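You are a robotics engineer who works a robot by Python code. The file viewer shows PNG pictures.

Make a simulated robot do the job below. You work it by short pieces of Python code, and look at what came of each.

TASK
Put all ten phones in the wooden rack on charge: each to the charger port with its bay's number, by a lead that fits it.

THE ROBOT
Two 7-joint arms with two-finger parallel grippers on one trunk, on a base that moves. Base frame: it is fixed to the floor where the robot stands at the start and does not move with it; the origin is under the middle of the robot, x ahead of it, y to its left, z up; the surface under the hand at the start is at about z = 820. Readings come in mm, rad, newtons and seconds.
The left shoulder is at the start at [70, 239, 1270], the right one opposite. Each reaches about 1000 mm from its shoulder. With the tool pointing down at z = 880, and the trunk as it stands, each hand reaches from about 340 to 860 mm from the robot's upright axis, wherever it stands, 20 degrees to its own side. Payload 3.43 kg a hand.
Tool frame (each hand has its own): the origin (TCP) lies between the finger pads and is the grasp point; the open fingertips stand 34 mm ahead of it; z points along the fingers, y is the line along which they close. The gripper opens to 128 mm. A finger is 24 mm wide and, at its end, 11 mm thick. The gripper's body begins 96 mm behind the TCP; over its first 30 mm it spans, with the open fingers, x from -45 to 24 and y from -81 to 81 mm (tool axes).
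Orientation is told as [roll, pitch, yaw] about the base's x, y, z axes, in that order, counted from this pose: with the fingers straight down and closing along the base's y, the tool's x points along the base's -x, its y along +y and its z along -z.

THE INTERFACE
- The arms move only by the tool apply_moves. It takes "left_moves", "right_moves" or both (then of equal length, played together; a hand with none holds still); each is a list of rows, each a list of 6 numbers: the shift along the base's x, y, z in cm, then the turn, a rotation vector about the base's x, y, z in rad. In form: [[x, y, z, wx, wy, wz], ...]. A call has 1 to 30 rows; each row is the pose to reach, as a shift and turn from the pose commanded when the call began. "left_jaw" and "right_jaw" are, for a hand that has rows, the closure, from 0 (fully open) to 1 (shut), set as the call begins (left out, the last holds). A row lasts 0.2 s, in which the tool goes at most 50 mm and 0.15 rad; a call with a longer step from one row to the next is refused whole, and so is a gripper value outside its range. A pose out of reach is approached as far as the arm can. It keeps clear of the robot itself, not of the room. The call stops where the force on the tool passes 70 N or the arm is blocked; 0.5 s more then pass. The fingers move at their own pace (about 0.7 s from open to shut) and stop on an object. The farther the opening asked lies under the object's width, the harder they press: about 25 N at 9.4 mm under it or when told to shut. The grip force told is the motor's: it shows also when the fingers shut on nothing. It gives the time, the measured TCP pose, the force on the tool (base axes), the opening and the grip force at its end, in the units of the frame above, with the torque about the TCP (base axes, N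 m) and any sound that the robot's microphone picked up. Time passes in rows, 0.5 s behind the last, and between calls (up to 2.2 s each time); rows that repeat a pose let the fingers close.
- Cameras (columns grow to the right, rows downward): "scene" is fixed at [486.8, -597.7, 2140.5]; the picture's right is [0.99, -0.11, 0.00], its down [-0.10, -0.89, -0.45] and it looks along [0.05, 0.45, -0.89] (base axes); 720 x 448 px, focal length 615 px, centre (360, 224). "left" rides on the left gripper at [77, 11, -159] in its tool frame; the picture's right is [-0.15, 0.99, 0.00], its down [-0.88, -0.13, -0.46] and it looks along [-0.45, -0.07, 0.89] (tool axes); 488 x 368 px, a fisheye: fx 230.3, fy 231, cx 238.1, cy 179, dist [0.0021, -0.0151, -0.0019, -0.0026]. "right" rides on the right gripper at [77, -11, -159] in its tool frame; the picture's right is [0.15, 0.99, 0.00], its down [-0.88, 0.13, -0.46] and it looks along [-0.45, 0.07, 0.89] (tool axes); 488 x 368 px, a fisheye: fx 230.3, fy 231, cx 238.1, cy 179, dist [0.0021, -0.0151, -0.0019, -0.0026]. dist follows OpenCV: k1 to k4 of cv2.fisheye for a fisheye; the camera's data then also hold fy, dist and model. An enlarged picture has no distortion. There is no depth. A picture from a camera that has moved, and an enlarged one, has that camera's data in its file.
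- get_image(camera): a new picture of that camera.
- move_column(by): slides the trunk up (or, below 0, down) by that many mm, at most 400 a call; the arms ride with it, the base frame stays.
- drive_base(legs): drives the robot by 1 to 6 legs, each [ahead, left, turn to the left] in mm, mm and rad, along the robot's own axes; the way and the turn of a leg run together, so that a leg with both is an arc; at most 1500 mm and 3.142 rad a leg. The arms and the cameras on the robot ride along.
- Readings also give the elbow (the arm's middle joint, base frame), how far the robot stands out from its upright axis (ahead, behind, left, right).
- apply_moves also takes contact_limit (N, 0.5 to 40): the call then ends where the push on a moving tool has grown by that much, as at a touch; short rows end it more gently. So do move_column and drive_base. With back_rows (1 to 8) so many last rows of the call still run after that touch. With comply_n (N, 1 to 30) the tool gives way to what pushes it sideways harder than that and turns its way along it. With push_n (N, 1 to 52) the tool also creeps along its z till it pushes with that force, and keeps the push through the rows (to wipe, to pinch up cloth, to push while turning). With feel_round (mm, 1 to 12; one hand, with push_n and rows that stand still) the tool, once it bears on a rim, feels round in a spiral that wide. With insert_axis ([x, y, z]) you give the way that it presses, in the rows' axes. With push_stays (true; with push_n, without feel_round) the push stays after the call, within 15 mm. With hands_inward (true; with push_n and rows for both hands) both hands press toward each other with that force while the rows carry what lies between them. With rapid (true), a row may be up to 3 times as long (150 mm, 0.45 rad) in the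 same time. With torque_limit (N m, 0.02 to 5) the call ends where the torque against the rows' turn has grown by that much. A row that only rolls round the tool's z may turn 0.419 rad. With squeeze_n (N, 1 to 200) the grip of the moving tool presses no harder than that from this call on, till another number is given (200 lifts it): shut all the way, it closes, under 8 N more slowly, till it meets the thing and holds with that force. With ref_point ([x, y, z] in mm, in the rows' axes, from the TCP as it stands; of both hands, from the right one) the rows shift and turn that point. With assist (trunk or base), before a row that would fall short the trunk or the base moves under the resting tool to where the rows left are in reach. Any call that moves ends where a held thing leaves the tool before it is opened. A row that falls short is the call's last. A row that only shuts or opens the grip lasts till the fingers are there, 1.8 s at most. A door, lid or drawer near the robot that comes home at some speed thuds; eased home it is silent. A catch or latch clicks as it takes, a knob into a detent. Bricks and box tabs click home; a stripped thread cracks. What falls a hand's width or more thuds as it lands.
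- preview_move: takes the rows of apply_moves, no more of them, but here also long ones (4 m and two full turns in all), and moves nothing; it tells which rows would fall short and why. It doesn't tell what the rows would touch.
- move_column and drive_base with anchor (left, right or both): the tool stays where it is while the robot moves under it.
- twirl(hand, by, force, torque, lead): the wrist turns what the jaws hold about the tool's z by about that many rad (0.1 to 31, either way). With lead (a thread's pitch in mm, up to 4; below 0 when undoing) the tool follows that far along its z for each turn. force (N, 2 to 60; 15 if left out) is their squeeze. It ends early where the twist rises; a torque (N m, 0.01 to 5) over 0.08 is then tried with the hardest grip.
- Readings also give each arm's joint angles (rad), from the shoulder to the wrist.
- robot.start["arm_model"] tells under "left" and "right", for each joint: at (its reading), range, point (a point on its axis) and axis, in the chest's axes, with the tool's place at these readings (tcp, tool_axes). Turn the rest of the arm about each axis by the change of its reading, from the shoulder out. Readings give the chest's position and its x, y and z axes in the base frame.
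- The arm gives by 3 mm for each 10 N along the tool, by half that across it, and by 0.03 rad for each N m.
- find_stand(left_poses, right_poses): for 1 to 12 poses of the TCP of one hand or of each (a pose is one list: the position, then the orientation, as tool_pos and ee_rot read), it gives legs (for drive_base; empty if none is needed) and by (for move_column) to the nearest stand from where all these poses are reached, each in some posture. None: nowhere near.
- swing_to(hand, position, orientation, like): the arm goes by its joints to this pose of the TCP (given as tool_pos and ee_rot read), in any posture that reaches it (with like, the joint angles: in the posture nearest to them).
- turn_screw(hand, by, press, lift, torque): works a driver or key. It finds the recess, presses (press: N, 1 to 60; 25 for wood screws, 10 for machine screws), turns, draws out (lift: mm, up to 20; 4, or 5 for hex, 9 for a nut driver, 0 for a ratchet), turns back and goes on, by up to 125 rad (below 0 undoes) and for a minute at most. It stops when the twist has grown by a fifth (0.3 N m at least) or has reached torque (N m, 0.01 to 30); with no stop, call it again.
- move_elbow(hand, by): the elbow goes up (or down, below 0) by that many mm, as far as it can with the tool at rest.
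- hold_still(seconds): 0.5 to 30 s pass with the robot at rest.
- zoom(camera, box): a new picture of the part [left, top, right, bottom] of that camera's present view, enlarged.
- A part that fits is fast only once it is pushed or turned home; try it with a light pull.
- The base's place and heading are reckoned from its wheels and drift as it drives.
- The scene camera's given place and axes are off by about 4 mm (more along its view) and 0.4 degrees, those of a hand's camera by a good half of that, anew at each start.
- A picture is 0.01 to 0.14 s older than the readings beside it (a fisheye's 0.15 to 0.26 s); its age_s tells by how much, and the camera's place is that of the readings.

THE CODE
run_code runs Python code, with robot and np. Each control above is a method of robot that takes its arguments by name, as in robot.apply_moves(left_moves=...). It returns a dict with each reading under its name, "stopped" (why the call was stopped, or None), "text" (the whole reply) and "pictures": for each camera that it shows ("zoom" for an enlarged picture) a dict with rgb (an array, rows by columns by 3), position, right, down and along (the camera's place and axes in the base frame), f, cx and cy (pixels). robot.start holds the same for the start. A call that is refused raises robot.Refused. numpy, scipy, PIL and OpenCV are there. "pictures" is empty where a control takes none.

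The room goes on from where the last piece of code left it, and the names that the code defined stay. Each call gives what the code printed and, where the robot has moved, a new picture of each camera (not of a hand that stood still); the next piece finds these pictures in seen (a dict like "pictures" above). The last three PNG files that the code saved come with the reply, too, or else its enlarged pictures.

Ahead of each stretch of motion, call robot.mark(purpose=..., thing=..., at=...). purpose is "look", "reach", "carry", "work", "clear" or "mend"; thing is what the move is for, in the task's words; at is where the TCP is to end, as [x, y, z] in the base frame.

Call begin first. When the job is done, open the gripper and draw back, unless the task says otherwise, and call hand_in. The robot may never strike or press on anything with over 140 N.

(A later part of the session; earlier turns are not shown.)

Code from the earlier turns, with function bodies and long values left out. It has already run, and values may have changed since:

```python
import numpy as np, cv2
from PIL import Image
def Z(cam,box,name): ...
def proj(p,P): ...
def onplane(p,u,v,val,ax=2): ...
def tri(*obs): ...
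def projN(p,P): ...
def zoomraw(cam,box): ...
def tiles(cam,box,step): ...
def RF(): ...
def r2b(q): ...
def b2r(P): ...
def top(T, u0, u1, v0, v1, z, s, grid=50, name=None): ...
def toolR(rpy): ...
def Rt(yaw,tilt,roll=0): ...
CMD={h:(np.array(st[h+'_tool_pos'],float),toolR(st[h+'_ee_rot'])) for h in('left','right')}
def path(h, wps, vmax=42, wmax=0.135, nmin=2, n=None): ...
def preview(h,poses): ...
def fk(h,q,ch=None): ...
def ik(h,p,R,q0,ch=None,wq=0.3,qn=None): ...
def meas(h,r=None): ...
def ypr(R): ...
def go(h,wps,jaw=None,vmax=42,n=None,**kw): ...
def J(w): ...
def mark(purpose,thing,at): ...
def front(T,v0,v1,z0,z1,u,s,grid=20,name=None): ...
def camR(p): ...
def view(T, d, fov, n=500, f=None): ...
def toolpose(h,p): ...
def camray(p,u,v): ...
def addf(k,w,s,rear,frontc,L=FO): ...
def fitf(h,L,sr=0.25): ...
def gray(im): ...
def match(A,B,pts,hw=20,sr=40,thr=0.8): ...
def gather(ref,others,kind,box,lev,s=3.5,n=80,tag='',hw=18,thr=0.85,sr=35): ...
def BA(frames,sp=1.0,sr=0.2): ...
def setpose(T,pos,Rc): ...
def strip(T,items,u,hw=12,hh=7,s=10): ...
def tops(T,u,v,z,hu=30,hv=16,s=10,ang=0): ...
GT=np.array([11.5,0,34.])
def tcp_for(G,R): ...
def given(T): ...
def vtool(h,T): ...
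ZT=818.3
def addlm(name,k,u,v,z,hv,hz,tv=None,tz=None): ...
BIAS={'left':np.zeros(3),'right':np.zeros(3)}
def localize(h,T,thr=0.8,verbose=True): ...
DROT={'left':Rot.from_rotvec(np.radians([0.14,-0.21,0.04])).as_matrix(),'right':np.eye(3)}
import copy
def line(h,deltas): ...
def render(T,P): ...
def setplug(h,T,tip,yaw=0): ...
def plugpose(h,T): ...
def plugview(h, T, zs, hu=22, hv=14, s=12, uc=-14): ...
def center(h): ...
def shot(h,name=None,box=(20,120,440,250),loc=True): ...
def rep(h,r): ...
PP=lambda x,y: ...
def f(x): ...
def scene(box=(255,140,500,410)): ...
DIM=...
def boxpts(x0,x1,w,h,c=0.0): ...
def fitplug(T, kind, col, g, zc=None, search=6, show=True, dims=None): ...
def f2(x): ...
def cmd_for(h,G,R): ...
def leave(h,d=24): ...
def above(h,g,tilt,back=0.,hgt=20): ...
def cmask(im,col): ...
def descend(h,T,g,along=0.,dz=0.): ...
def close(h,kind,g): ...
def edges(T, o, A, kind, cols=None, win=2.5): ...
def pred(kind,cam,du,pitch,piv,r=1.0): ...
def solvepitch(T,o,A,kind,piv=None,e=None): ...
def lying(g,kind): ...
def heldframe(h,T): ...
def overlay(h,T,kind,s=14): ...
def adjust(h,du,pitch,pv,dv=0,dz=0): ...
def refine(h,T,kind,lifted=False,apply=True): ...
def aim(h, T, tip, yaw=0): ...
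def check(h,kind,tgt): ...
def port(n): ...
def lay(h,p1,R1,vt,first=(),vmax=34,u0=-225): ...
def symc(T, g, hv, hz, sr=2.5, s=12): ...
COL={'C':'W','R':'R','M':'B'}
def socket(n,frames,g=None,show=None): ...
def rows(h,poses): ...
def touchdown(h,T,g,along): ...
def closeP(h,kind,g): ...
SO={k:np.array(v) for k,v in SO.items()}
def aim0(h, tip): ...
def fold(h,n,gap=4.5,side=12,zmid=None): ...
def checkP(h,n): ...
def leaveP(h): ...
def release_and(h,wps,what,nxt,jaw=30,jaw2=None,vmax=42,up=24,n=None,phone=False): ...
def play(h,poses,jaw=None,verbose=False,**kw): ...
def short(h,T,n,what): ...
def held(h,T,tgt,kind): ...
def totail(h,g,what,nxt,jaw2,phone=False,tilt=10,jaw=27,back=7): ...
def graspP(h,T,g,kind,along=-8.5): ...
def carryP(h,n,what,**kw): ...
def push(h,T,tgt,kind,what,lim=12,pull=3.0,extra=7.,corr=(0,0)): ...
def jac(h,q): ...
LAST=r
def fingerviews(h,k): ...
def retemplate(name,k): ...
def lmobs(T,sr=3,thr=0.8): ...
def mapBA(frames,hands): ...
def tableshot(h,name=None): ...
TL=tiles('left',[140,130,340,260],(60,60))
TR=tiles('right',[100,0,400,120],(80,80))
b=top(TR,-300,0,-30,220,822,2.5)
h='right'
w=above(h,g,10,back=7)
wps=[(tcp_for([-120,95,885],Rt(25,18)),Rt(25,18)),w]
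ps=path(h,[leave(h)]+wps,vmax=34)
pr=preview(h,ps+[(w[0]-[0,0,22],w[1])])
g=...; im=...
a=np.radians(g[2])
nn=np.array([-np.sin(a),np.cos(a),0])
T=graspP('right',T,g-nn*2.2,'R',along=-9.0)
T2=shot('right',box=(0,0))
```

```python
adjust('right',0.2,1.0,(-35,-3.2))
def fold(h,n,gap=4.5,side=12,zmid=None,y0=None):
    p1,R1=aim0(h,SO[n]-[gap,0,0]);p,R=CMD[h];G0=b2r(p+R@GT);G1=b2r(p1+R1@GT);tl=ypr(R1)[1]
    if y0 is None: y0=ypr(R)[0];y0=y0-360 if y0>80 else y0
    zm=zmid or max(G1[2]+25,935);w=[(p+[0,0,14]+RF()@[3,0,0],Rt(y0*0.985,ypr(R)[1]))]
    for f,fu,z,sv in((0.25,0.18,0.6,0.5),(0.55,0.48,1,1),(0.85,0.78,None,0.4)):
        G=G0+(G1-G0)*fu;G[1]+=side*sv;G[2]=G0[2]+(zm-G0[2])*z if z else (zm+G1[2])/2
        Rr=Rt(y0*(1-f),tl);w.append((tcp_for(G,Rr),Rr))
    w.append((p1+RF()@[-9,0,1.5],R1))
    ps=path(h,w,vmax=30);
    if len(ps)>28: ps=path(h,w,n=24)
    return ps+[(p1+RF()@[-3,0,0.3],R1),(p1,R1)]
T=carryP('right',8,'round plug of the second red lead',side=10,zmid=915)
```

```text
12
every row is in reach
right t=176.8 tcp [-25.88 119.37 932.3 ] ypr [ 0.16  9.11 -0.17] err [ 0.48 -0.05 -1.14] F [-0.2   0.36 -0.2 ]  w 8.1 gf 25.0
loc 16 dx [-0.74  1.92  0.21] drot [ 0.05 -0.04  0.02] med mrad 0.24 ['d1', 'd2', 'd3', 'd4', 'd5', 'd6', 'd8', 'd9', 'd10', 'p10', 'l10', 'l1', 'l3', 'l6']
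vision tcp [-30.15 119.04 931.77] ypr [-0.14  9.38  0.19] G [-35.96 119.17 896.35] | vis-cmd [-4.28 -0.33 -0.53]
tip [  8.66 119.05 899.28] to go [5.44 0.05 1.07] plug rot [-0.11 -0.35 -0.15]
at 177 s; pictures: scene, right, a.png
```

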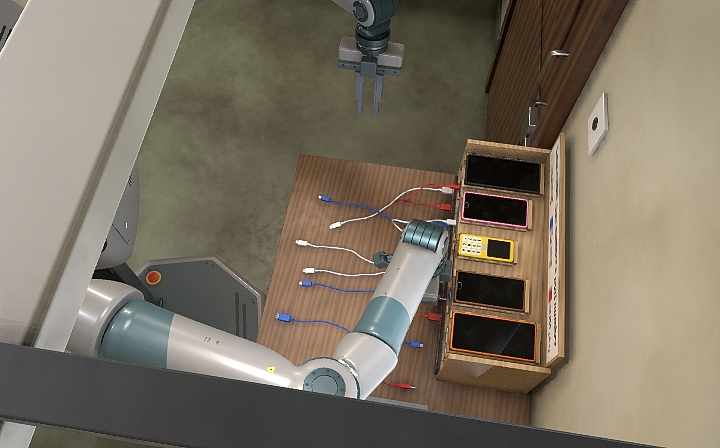

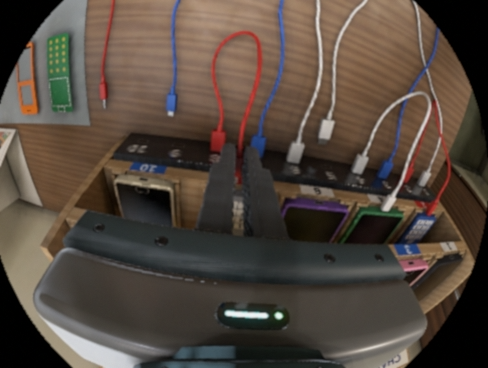

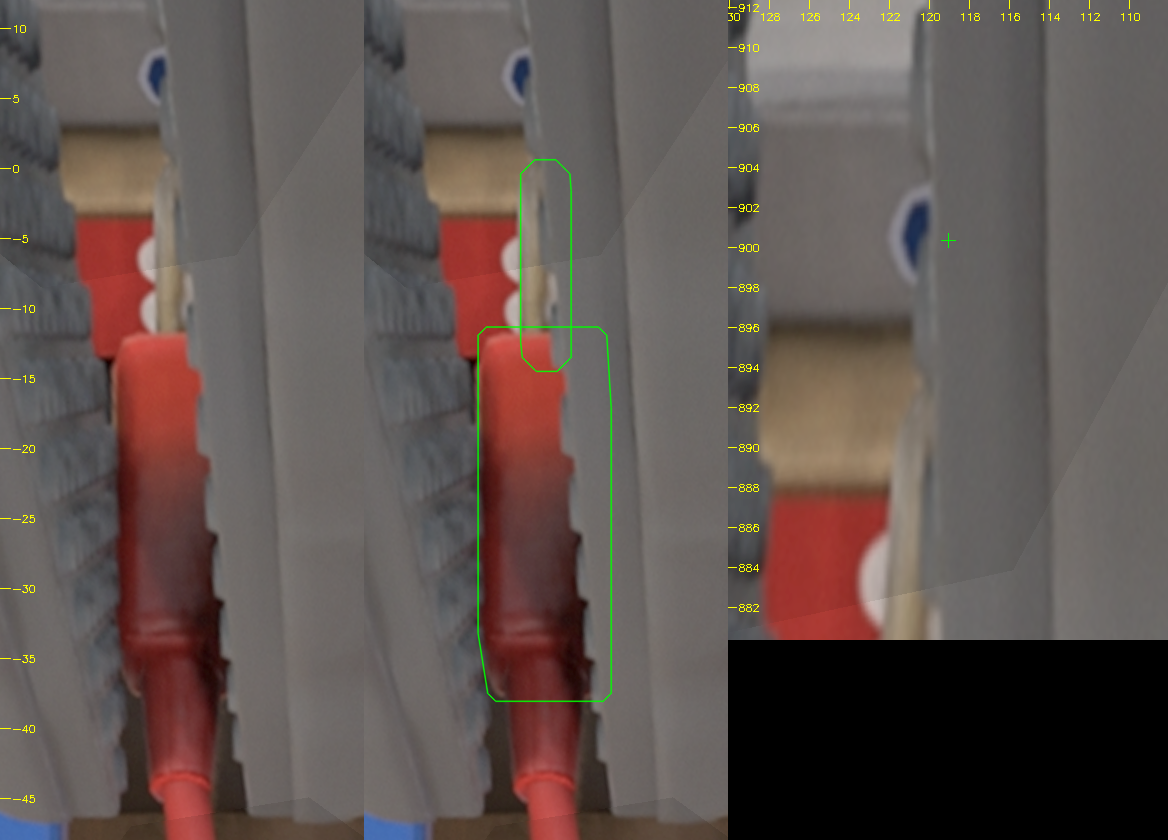

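```python
T,ok=push('right',T,SO[8]+[0,0,0.15],'R','round plug of the second red lead into phone 8',pull=3.0)
TS=scene((250,290,330,380));g,im=fitplug(TS,'A','B',(-323,52,180));Image.fromarray(im).save('b.png')
```

```text
>> heard: snap | stopped in row 22 (right hand): the force on the tool changed by as much as was asked; the commanded pose now lies on the row's line, as far along as the tool got
right t=181.7 tcp [ -6.11 119.39 932.6 ] ypr [ 0.27  8.02 -0.29] err [-6.27 -0.03 -0.92] F [-4.16 -0.7   1.6 ]  w 8.1 gf 25.1
advanced [19.77  0.02  0.3 ] needed 19.43584437534127
right t=182.8 tcp [ -6.72 119.74 933.8 ] ypr [ 0.05  8.48 -0.17] err [1.86 0.35 1.2 ] F [ 1.84 -1.06  0.3 ] Fmean [ 1.18  0.22 -0.12] w 8.1 gf 25.4
loc 18 dx [1.29 0.63 0.69] drot [ 0.03 -0.02  0.15] med mrad 0.22 ['d1', 'd2', 'd3', 'd4', 'd5', 'd6', 'd7', 'd8', 'd9', 'd10', 'p10', 'l10', 'l1', 'l3', 'l9', 'l6']
vision tcp [ -9.81 119.14 932.71] ypr [-0.01  8.58  0.02] G [-16.11 119.16 897.37] | vis-cmd [-3.09 -0.6  -1.09]
snap tip rel [14.45  0.03 -0.82]
plug A B [-323.35   51.76  176.36] score 465
at 183 s; pictures: scene, right, a.png, b.png
```

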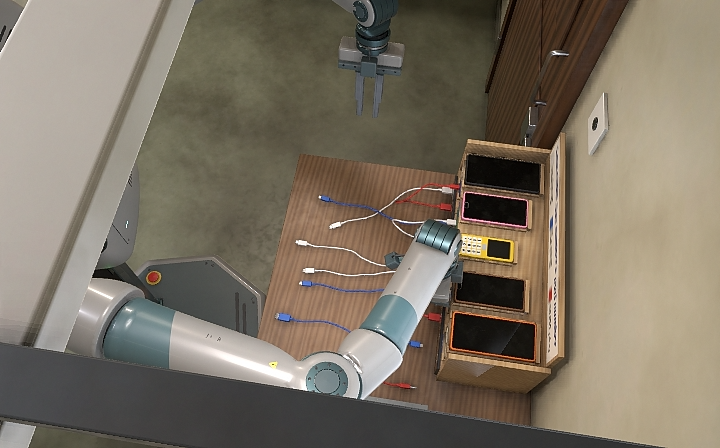

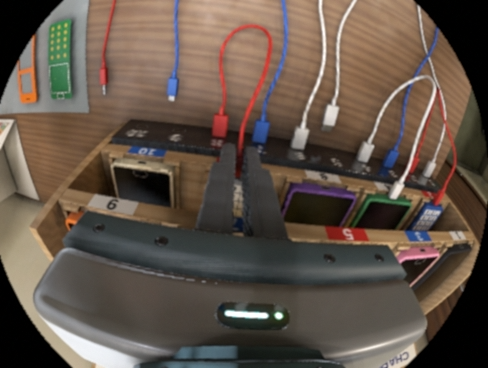

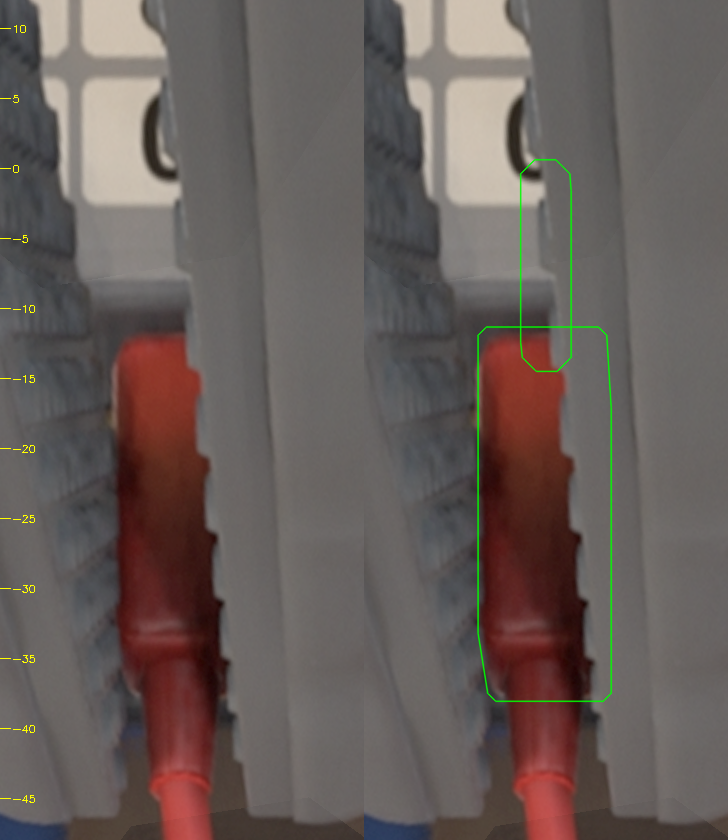

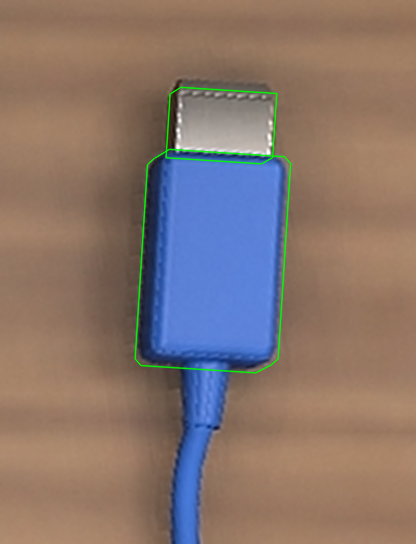

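```python
g,im=fitplug(T,'M','B',(-52,35,0));h='right';w=above(h,g,10,back=7)
release_and(h,[(cmd_for(h,[-52,55,922],Rt(0,10)),Rt(0,10)),(w[0]+[0,0,35],w[1]),w],'plug in phone 8','flat plug of the third blue lead',jaw=22,phone=True,vmax=30)
T=shot(h,'N10',box=(0,0));g,im=fitplug(T,'M','B',g);Image.fromarray(im).save('a.png')
Image.fromarray(tops(T,g[0]+12,g[1],ZT+3.3,26,16,16,g[2])).save('b.png')
```

```text
plug M B [-91.58  93.13 -80.25] score 0
right t=183.5 tcp [ -7.36 119.05 932.6 ] ypr [ 0.05  8.37 -0.23] err [-0.64 -0.69 -1.2 ] F [0.09 0.44 0.  ] Fmean [ 0.65  0.2  -0.1 ] w 21.7 gf 0.1
16 rows
right t=187.6 tcp [-93.17  96.58 874.5 ] ypr [-80.05  10.03   0.17] err [-1.5  -0.01 -1.72] F [-0.03 -1.04 -0.2 ]  w 21.7 gf 0.1
loc 9 dx [ 1.78  1.96 -0.02] drot [ 0.07 -0.12  0.02] med mrad 0.21 ['d4', 'd5', 'd6', 'd7', 'd8', 'd9', 'p9', 'l6']
vision tcp [-95.4   98.12 874.38] ypr [-80.17  10.26   0.54] G [-95.98 103.36 838.88] | vis-cmd [-2.23  1.55 -0.12]
plug M B [-118.4   137.42  -73.22] score 0
at 188 s; pictures: scene, right, a.png, b.png
```

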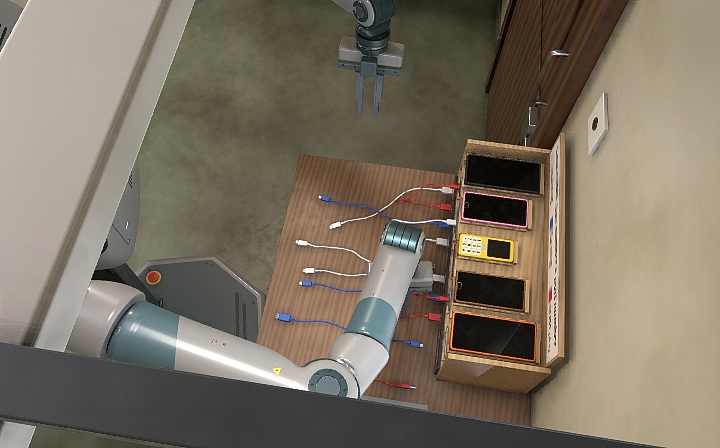

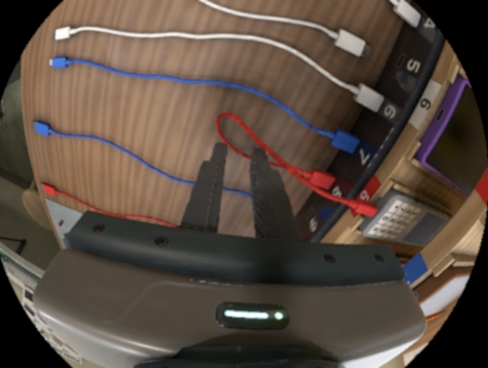

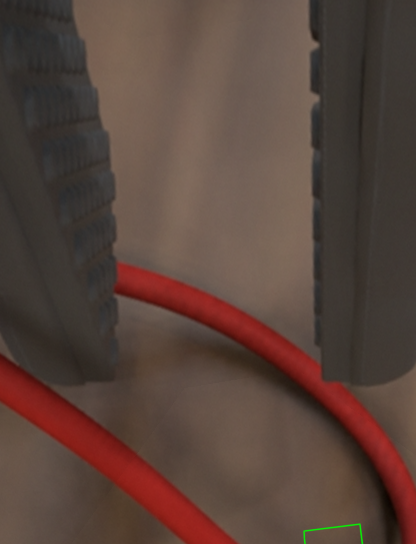

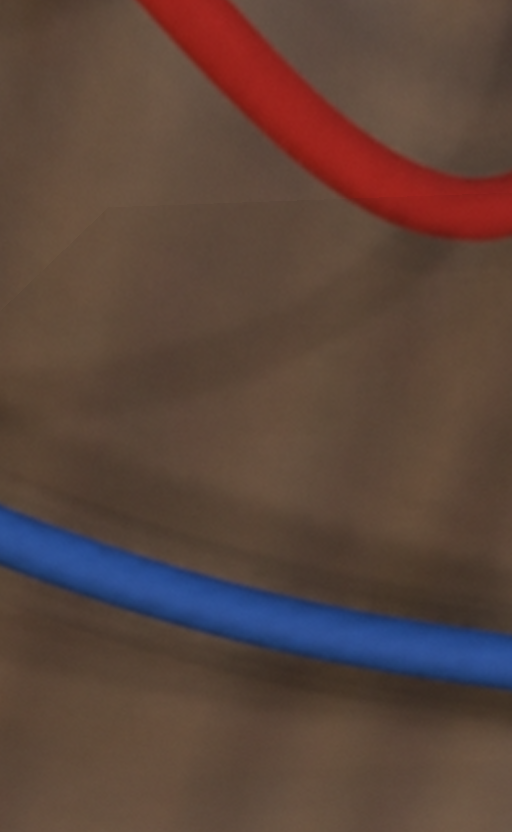

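```python
_fit=fitplug
def fitplug(T,kind,col,g,**kw):
    b,im=_fit(T,kind,col,g,**kw)
    if np.hypot(b[0]-g[0],b[1]-g[1])>14 or abs(b[2]-g[2])>25 or (im[200:400,150:260].sum(-1)==0).mean()>0.05: raise RuntimeError('plug fit failed')
    return b,im
Z('right',[190,95,310,215],'a.png');Z('right',[295,150,395,250],'b.png')
TS=scene((380,280,460,370));g,im=fitplug(TS,'M','B',(-52,35,0))
TL=tiles('left',[280,140,380,240],(60,60));setpose(TL,given(TL)[0]+BIAS['left'],given(TL)[1]@DROT['left'])
Image.fromarray(view(TL,r2b([-60,110,870])-TL[0]['position'],24,600)['rgb'][::-1,::-1]).save('c.png')
```

```text
plug M B [-53.57  35.75  -3.24] score 314
at 188 s; pictures: a.png, b.png, c.png
```

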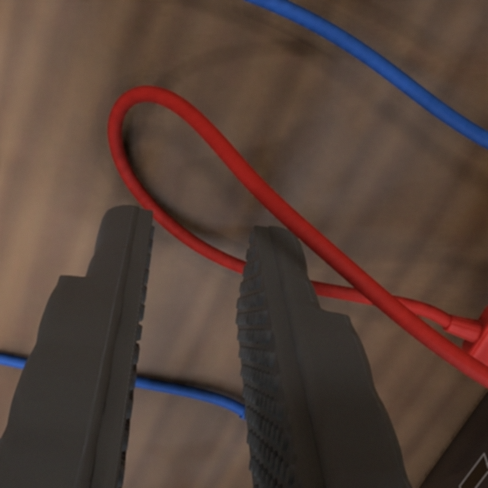

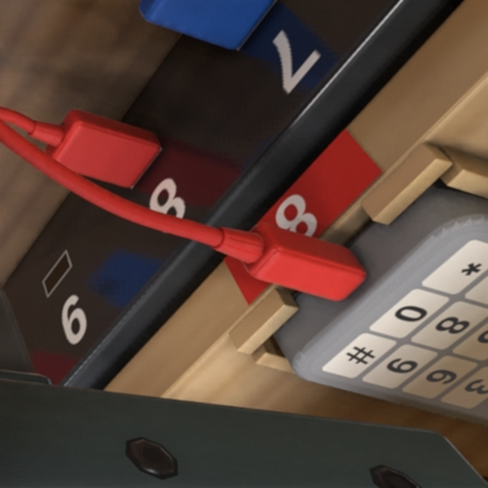

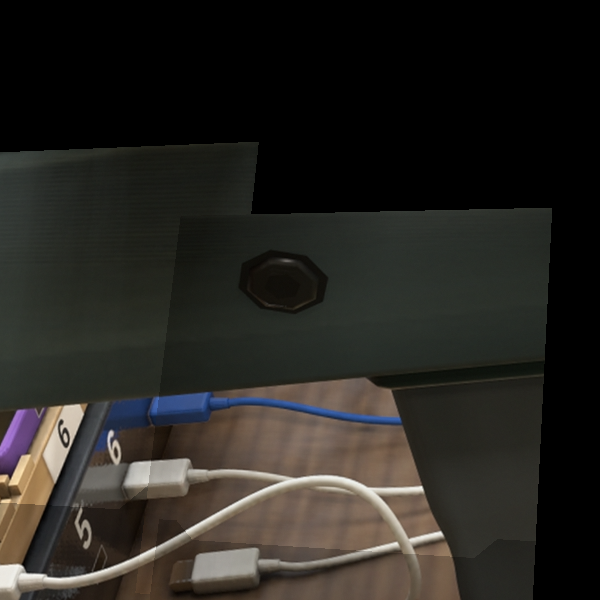

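```python
w=above(h,g,10,back=7)
mark('mend','move off the red loop to the flat plug of the third blue lead',w[0])
go(h,[(cmd_for(h,[-92,68,856],Rt(-58,10)),Rt(-58,10)),(cmd_for(h,[-76,42,856],Rt(-20,10)),Rt(-20,10)),w])
T=shot(h,'N10',box=(0,0));g,im=fitplug(T,'M','B',g);Image.fromarray(im).save('a.png')
Image.fromarray(tops(T,g[0]+12,g[1],ZT+3.3,26,16,16,g[2])).save('b.png')
```

```text
right t=190.4 tcp [-54.96  35.9  877.1 ] ypr [-3.28  9.97  0.11] err [ 2.   -0.54  0.88] F [ 0.08 -0.29  0.7 ]  w 21.7 gf 0.1
loc 7 dx [ 0.21  2.41 -0.01] drot [-0.04 -0.02 -0.21] med mrad 0.43 ['d3', 'd4', 'd5', 'd6', 'd9', 'l6']
vision tcp [-58.35  35.5  877.32] ypr [-3.77 10.31  0.26] G [-63.56  36.   841.81] | vis-cmd [-3.39 -0.39  0.22]
plug M B [-53.62  35.62  -3.34] score 308
at 190 s; pictures: scene, right, a.png, b.png
```

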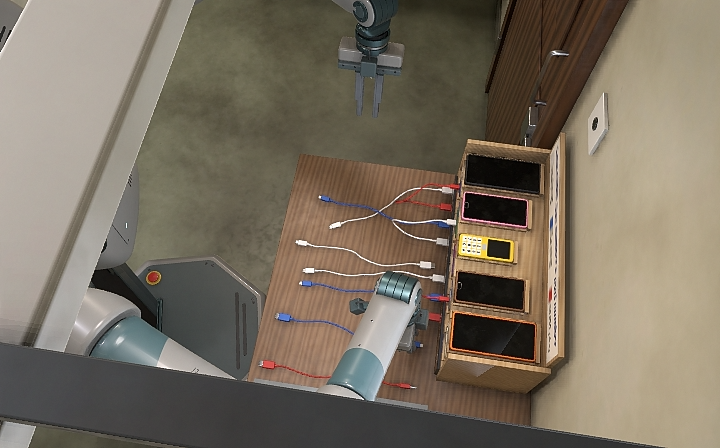

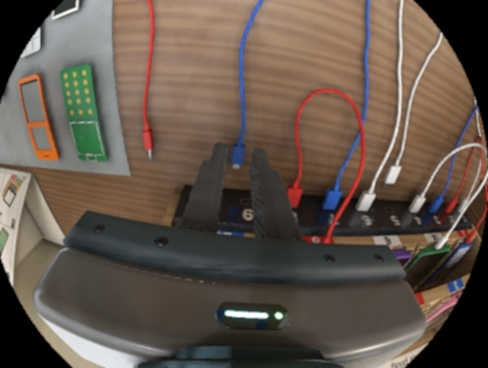

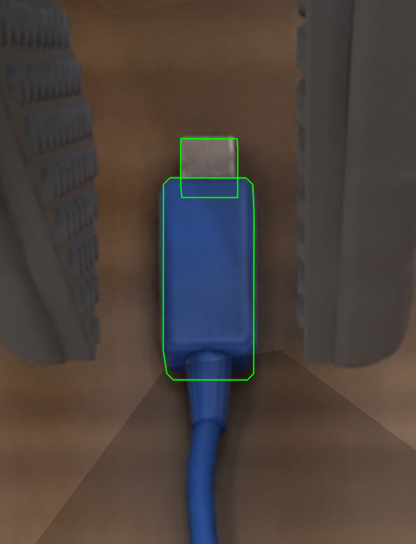

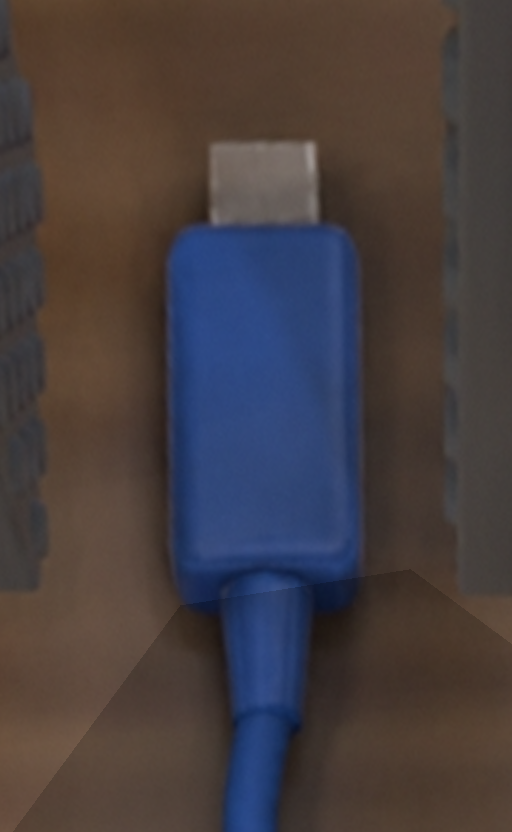

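```python
DIM['M'].update(L=21.4,W=11.5,H=6.3,ml=6.3,mw=6.8,mh=1.8)
mark('reach','flat plug of the third blue lead',CMD[h][0]-[0,0,22])
g,im=fitplug(T,'M','B',g)
T=graspP(h,T,g,'M',along=-8.2)
```

```text
plug M B [-52.6   35.57  -2.95] score 316
descend [  2.78   0.06 -18.31] dyaw 0.8
>> stopped in row 14 (right hand): the force on the tool changed by as much as was asked; the commanded pose now lies on the row's line, as far along as the tool got
right t=193.6 tcp [-52.68  35.48 856.3 ] ypr [-2.82  9.91  0.06] err [-0.5  -0.49  5.51] F [-0.57  0.57  0.1 ]  w 21.7 gf 0.0
vision tcp [-57.07  33.39 854.05] ypr [-2.99 10.11  0.13] G [-62.41  33.75 818.56] | vis-cmd [-4.4  -2.08 -2.25]
z fix 1.16
plug M B [-53.51  33.99  -3.45] score 322
rear ahead of G 8.88, aside 0.71, yaw diff -0.5
tip in tool [-24.82  -0.01  38.72]
right t=194.4 tcp [-51.83  35.8  856.2 ] ypr [-2.82  9.91  0.06] err [ 0.84  0.33 -0.1 ] F [-0.19  1.09 -0.1 ] Fmean [-0.12 -0.    0.7 ] w 10.9 gf 25.2
vision tcp [-55.97  35.19 855.81] ypr [-3.02 10.13  0.26] G [-61.29  35.62 820.32] | vis-cmd [-4.14 -0.62 -0.39]
at 194 s; pictures: scene, right, a.png
```

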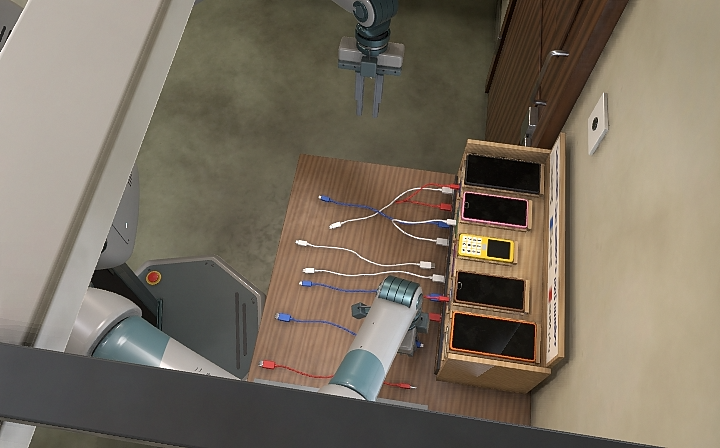

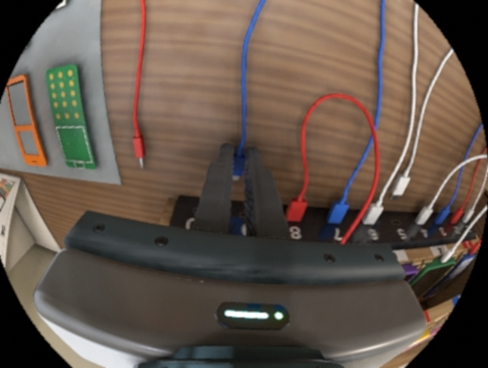

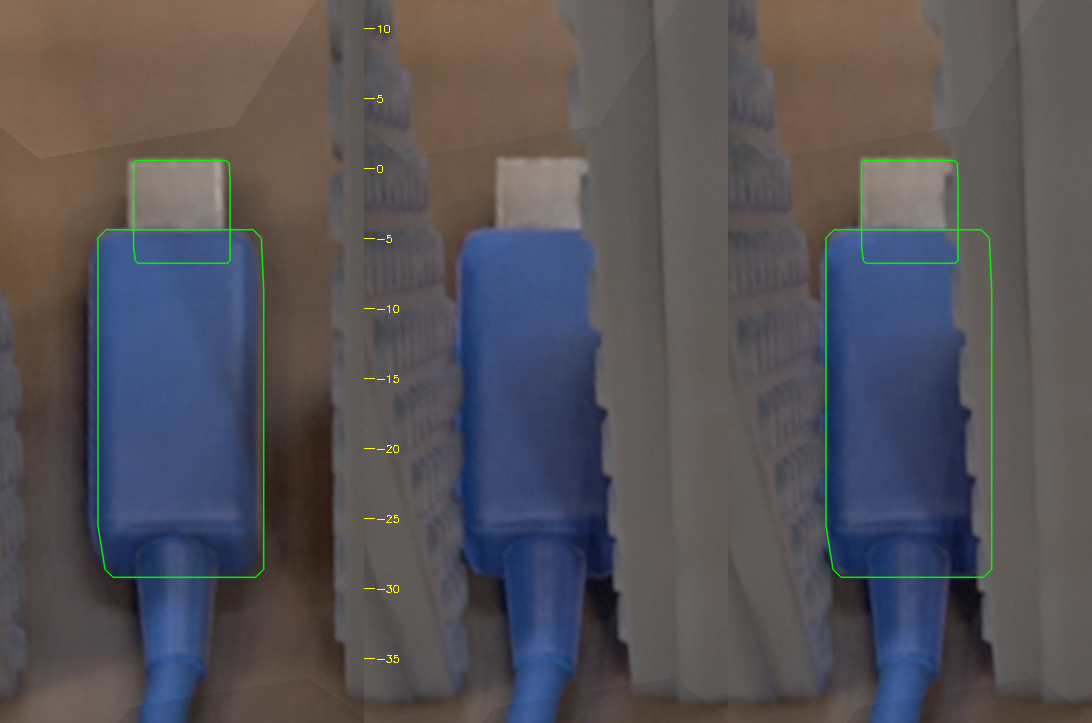

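```python
adjust(h,0.15,0,(0,0))
p1,R1_=aim0(h,SO[10]-[6,0,0]);p,R=CMD[h];d=(p1-p)@RF()
mark('carry','flat plug of the third blue lead to phone 10',p1)
go(h,[(p+RF()@[d[0]*0.25,d[1]*0.5,d[2]*0.7],R1_),(p1+RF()@[-9,0,0.5],R1_),(p1,R1_)],vmax=20)
T=checkP(h,10)
```

```text
right t=196.2 tcp [-21.41  26.98 935.6 ] ypr [0.1  9.8  0.11] err [-2.29  0.11  1.14] F [-0.51 -0.03  1.  ]  w 10.9 gf 24.7
loc 9 dx [ 1.04 -0.08 -0.29] drot [ 0.09 -0.    0.14] med mrad 0.16 ['d1', 'd3', 'd4', 'd5', 'd6', 'd8', 'l3', 'l6']
vision tcp [-24.37  26.89 934.23] ypr [-0.02 10.12  0.33] G [-29.72  27.09 898.74] | vis-cmd [-2.96 -0.09 -1.37]
tip [  7.01  27.09 900.48] to go [ 7.09 -0.64 -0.23] plug rot [ 0.19 -0.01  0.01]
at 196 s; pictures: scene, right, a.png
```

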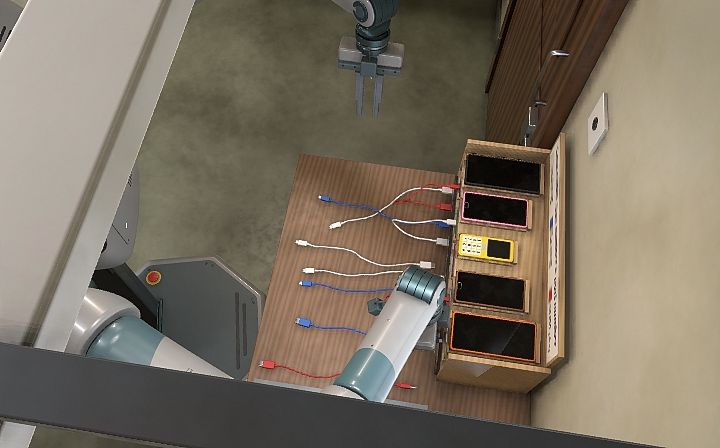

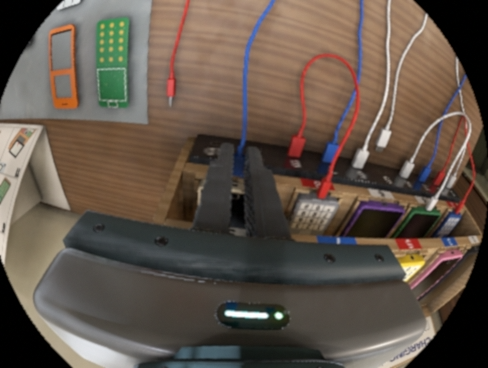

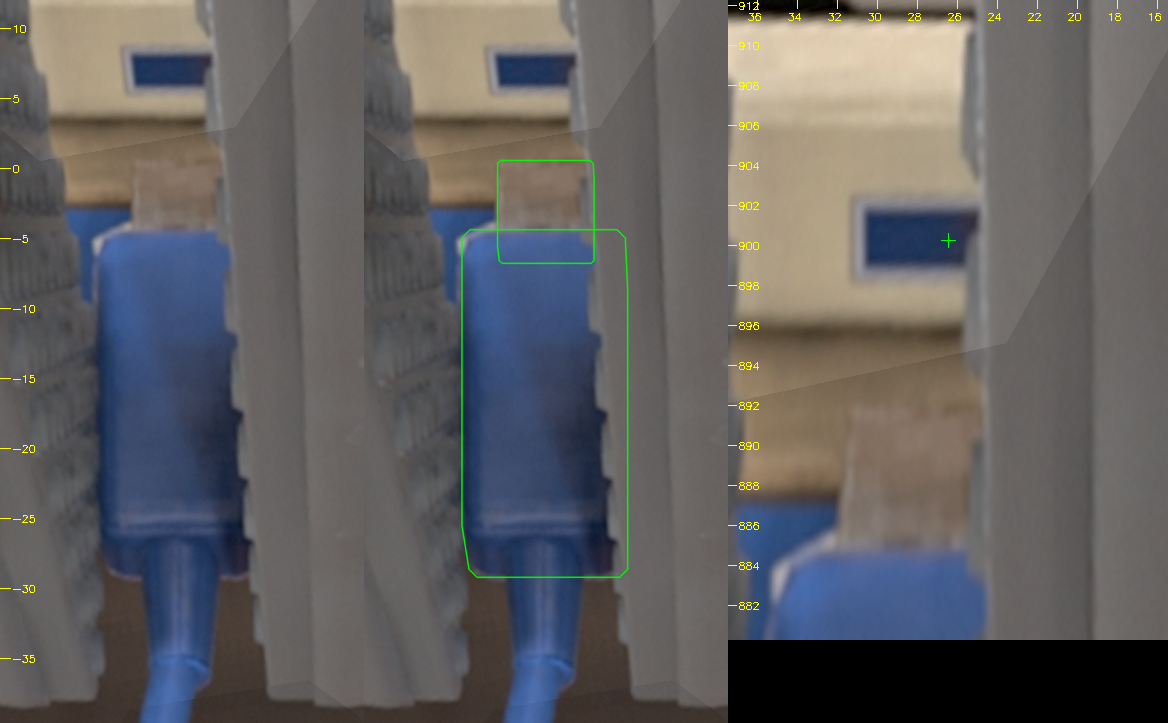

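```python
T,ok=push(h,T,SO[10]+[0,0.1,0],'M','flat plug of the third blue lead into phone 10',pull=3.0)
TS=scene((255,290,345,380));top(TS,-390,-200,-100,150,822,3,name='b.png');
```

```text
>> heard: snap | stopped in row 14 (right hand): the force on the tool changed by as much as was asked; the commanded pose now lies on the row's line, as far along as the tool got
right t=199.7 tcp [ -7.47  27.09 934.6 ] ypr [ 0.22  9.45 -0.06] err [-6.54  0.65 -0.77] F [-4.22 -1.24  1.9 ]  w 10.9 gf 24.6
advanced [13.95  0.11 -1.  ] needed 13.388901583653123
right t=200.5 tcp [ -7.83  26.89 934.3 ] ypr [ 0.39 10.03  0.17] err [ 2.13 -0.2  -0.3 ] F [2.3  1.86 2.  ] Fmean [1.05 2.02 1.72] w 10.9 gf 24.9
loc 14 dx [-1.33  0.67  1.27] drot [ 0.05 -0.1   0.05] med mrad 0.21 ['d1', 'd3', 'd4', 'd5', 'd6', 'd8', 'd9', 'd10', 'l3', 'l7', 'l6']
vision tcp [-10.09  26.26 933.29] ypr [ 0.18 10.33  0.45] G [-15.31  26.51 897.78] | vis-cmd [-2.27 -0.63 -1.01]
snap tip rel [ 7.31  0.1  -0.6 ]
at 201 s; pictures: scene, right, a.png, b.png
```

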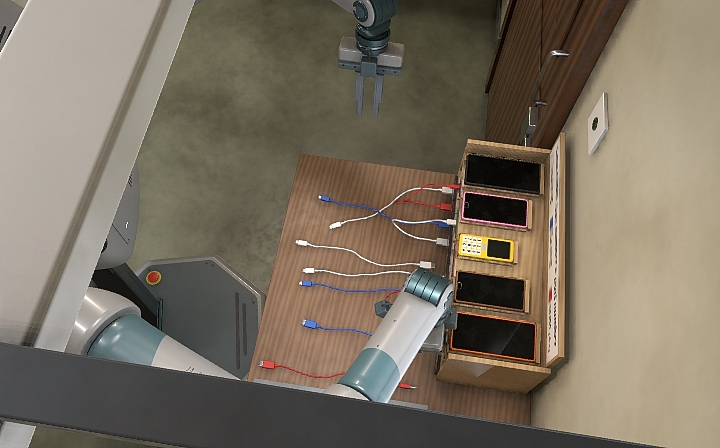

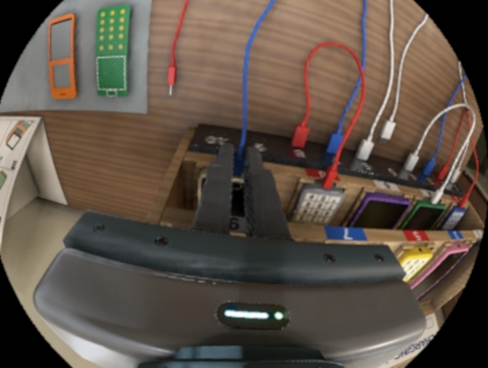

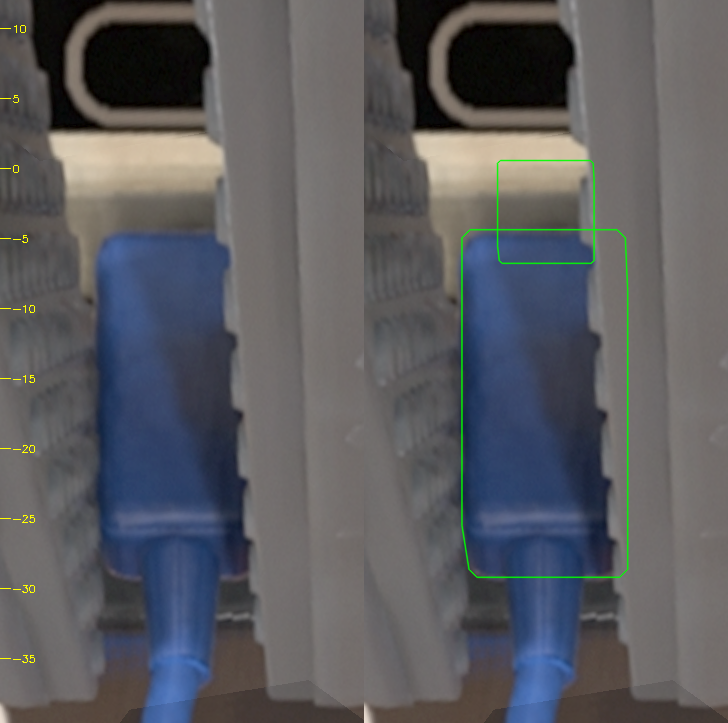

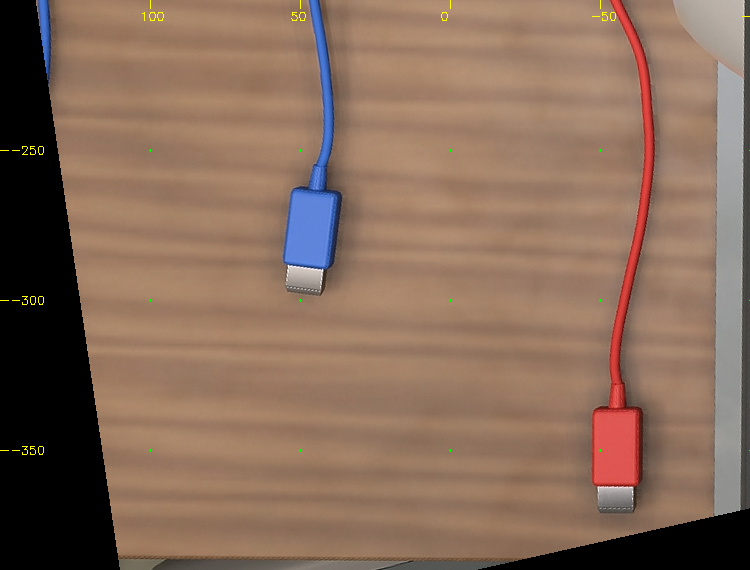

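```python
g,im=fitplug(TS,'A','B',(-263,45,174))
def tailwps(h,g,tilt,back):
    g=np.array(g,float);y=g[2]-360 if g[2]>60 else g[2];g[2]=y
    w=above(h,g,tilt,back=back);p,R=CMD[h];G0=b2r(p+R@GT);G1=b2r(w[0]+w[1]@GT);t0=ypr(R)[1]
    zt=max(G0[2]+22,925);wps=[]
    for f,fu,z in((0.3,0.4,zt),(0.75,0.82,(zt+G1[2])/2+8)):
        G=G0+(G1-G0)*fu;G[2]=z;Rr=Rt(y*f,t0+(tilt-t0)*fu);wps.append((tcp_for(G,Rr),Rr))
    return wps+[w]
def totail(h,g,what,nxt,jaw2,phone=False,tilt=10,jaw=27,back=7):
    wps=tailwps(h,g,tilt,back);ps=path(h,[leaveP(h) if phone else leave(h)]+wps,n=24)+[(wps[-1][0]-[0,0,23],wps[-1][1])]
    t=robot.preview_move(**{h+'_moves':rows(h,ps[-30:])})['text']
    if 'every row' not in t: raise RuntimeError(t)
    return release_and(h,wps,what,nxt,jaw=jaw,jaw2=jaw2,phone=phone)
totail(h,g,'plug in phone 10','big plug of the third blue lead',30,phone=True,tilt=25,jaw=22,back=0)
g[2]-=360
T=shot(h,loc=False);g,im=fitplug(T,'A','B',g,search=9);Image.fromarray(im).save('a.png');print(LAST['right_joint angles'])
```

```text
plug A B [-262.84   44.19  172.48] score 461
right t=201.8 tcp [ -8.1   25.58 933.4 ] ypr [ 0.39 10.03  0.17] err [-0.27 -1.31 -0.9 ] F [0.04 0.22 0.  ] Fmean [0.19 0.41 0.18] w 21.7 gf 0.2
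27 rows
right t=207.8 tcp [-257.9    44.47  876.6 ] ypr [172.39  25.27   0.29] err [-0.98  1.56 -0.87] F [0.46 0.23 0.  ]  w 29.8 gf 0.0
vision tcp [-262.69   44.18  877.42] ypr [172.17  25.61   0.38] G [-267.01   44.55  841.79] | vis-cmd [-4.79 -0.29  0.82]
plug A B [-265.84   41.5  -187.07] score 504
[1.269, 0.777, -1.646, 1.911, -1.428, 1.4, 1.484]
at 208 s; pictures: scene, right, a.png
```

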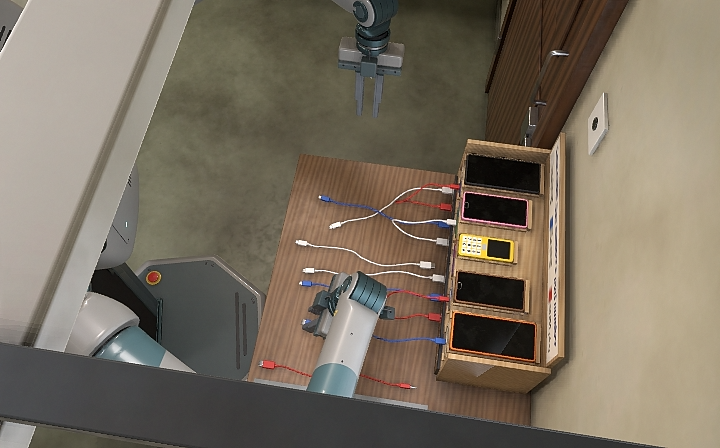

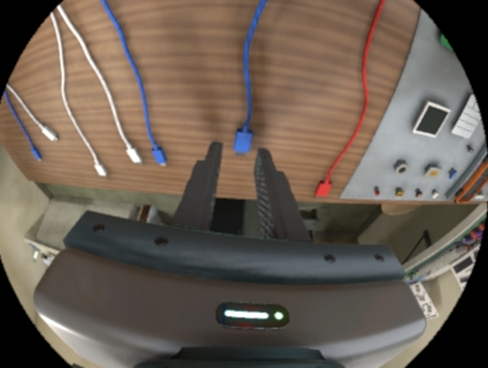

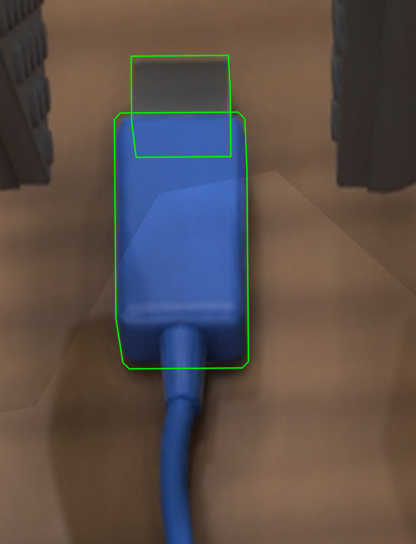

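```python
def graspP(h,T,g,kind,along=-8.5,col=None):
    touchdown(h,T,g,along)
    T0=tableshot(h);g,im=fitplug(T0,kind,col or COL[kind],g,search=3);D=DIM[kind]
    p,R=vtool(h,T0);yaw=ypr(R)[0];a=np.radians(yaw);e=np.array([np.cos(a),np.sin(a),0]);n=np.array([-e[1],e[0],0])
    G=b2r(p+R@GT);rear=np.array([g[0],g[1],ZT+D['H']/2]);print('rear ahead of G %.2f, aside %.2f, yaw diff %.1f'%((rear-G)@e,(rear-G)@n,(g[2]-yaw+180)%360-180));rear=rear-n*((rear-G)@n)
    setplug(h,T0,rear+e*(D['L']+D['ml']),yaw);ov0=overlay(h,T0,kind)
    r=play(h,[CMD[h]]*2,jaw=1);T=shot(h,loc=False)
    if kind=='A': refine(h,T,'A')
    ov=overlay(h,T,kind);Image.fromarray(np.hstack([ov0[:,ov0.shape[1]//2:],ov])).save('a.png')
    return T
T=graspP(h,T,g,'A',along=0.5,col='B')
```

```text
descend [  0.67  -2.93 -18.29] dyaw 0.8
>> stopped in row 12 (right hand): the force on the tool changed by as much as was asked; the commanded pose now lies on the row's line, as far along as the tool got
right t=210.8 tcp [-257.73   41.92  855.6 ] ypr [172.91  24.87   0.  ] err [-0.51  0.38  5.29] F [-0.49  0.28  0.7 ]  w 29.8 gf 0.1
vision tcp [-262.72   40.32  855.98] ypr [172.83  25.1    0.24] G [-266.72   40.68  820.31] | vis-cmd [-4.99 -1.6   0.38]
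z fix -0.84
plug A B [-265.92   40.51 -186.75] score 495
rear ahead of G -0.82, aside 0.07, yaw diff 0.4
tip in tool [-19.75  -0.05  45.52]
right t=211.6 tcp [-257.78   42.12  855.7 ] ypr [172.96  24.98   0.17] err [-0.05  0.19  0.1 ] F [ 0.29  0.08 -0.9 ] Fmean [-0.16 -0.28  0.11] w 15.1 gf 25.1
vision tcp [-262.82   40.6   856.12] ypr [172.81  25.16   0.27] G [-266.86   40.95  820.46] | vis-cmd [-5.04 -1.52  0.42]
edges [ -4.3  -37.35] level [ -3.96 -37.26] du -0.41 pitch -0.78
at 212 s; pictures: scene, right, a.png
```

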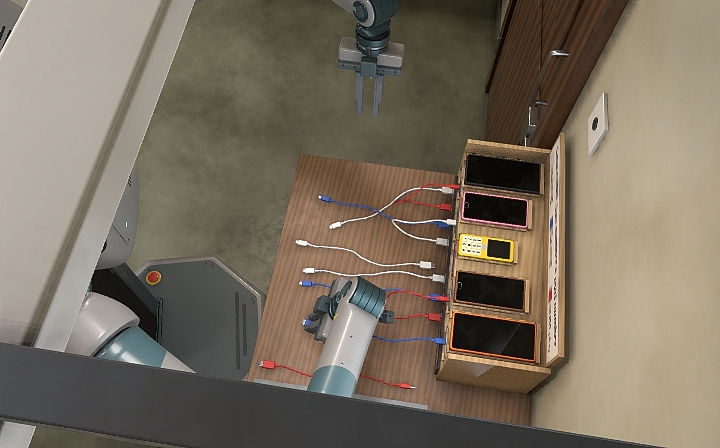

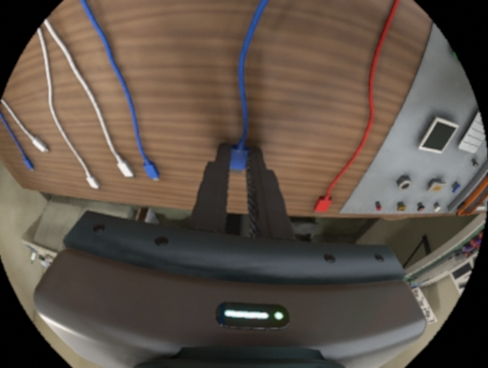

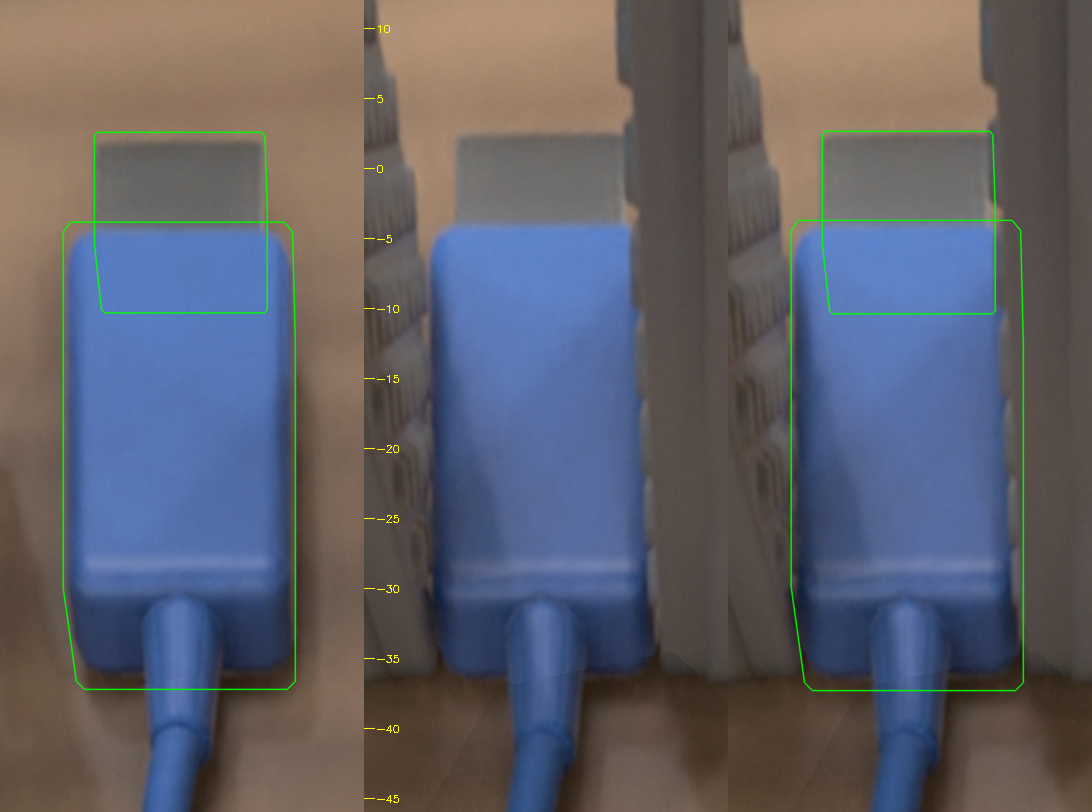

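```python
p1,R1_=aim0(h,port(10)+[-5.5,0,0]);p,R=CMD[h];tl=ypr(R1_)[1]
W=[(p+[0,0,12]+RF()@[3,0,0],Rt(-184,25))]+[(cmd_for(h,G,Rt(y,tl)),Rt(y,tl)) for G,y in(([-235,15,855],-145),([-175,-28,865],-88),([-100,-30,856],-30),([-52,-4,842],-2))]+[(p1+RF()@[-7,0,0.5],R1_)]
ps=path(h,W,n=24)+[(p1+RF()@[-2.5,0,0.2],R1_),(p1,R1_)];print(len(ps));pr=preview(h,ps[:30])
if 'every row' in pr['text']:
    mark('carry','big plug of the third blue lead to port 10',p1);play(h,ps);T=check(h,'A',port(10))
```

```text
26
every row is in reach
right t=217.2 tcp [-33.74   2.66 874.5 ] ypr [-0.01 25.9  -0.23] err [ 0.6  -0.79  0.66] F [-0.08  0.29  0.5 ]  w 15.1 gf 24.8
loc 10 dx [-1.64 -0.43 -0.48] drot [0.01 0.03 0.14] med mrad 0.11 ['d2', 'd3', 'd4', 'd5', 'd6', 'd7', 'd8', 'd10', 'l6']
vision tcp [-38.32   2.19 872.87] ypr [-0.17 26.15  0.04] G [-33.67   2.2  837.28] | vis-cmd [-4.59 -0.47 -1.63]
edges [ -4.2 -37.7] level [ -3.85 -37.35] du -0.36 pitch 0.03
tip [ -0.91   2.07 840.58] to go [ 5.46  1.02 -0.77] plug rot [-0.17 -0.26 -0.25]
at 217 s; pictures: scene, right, a.png
```

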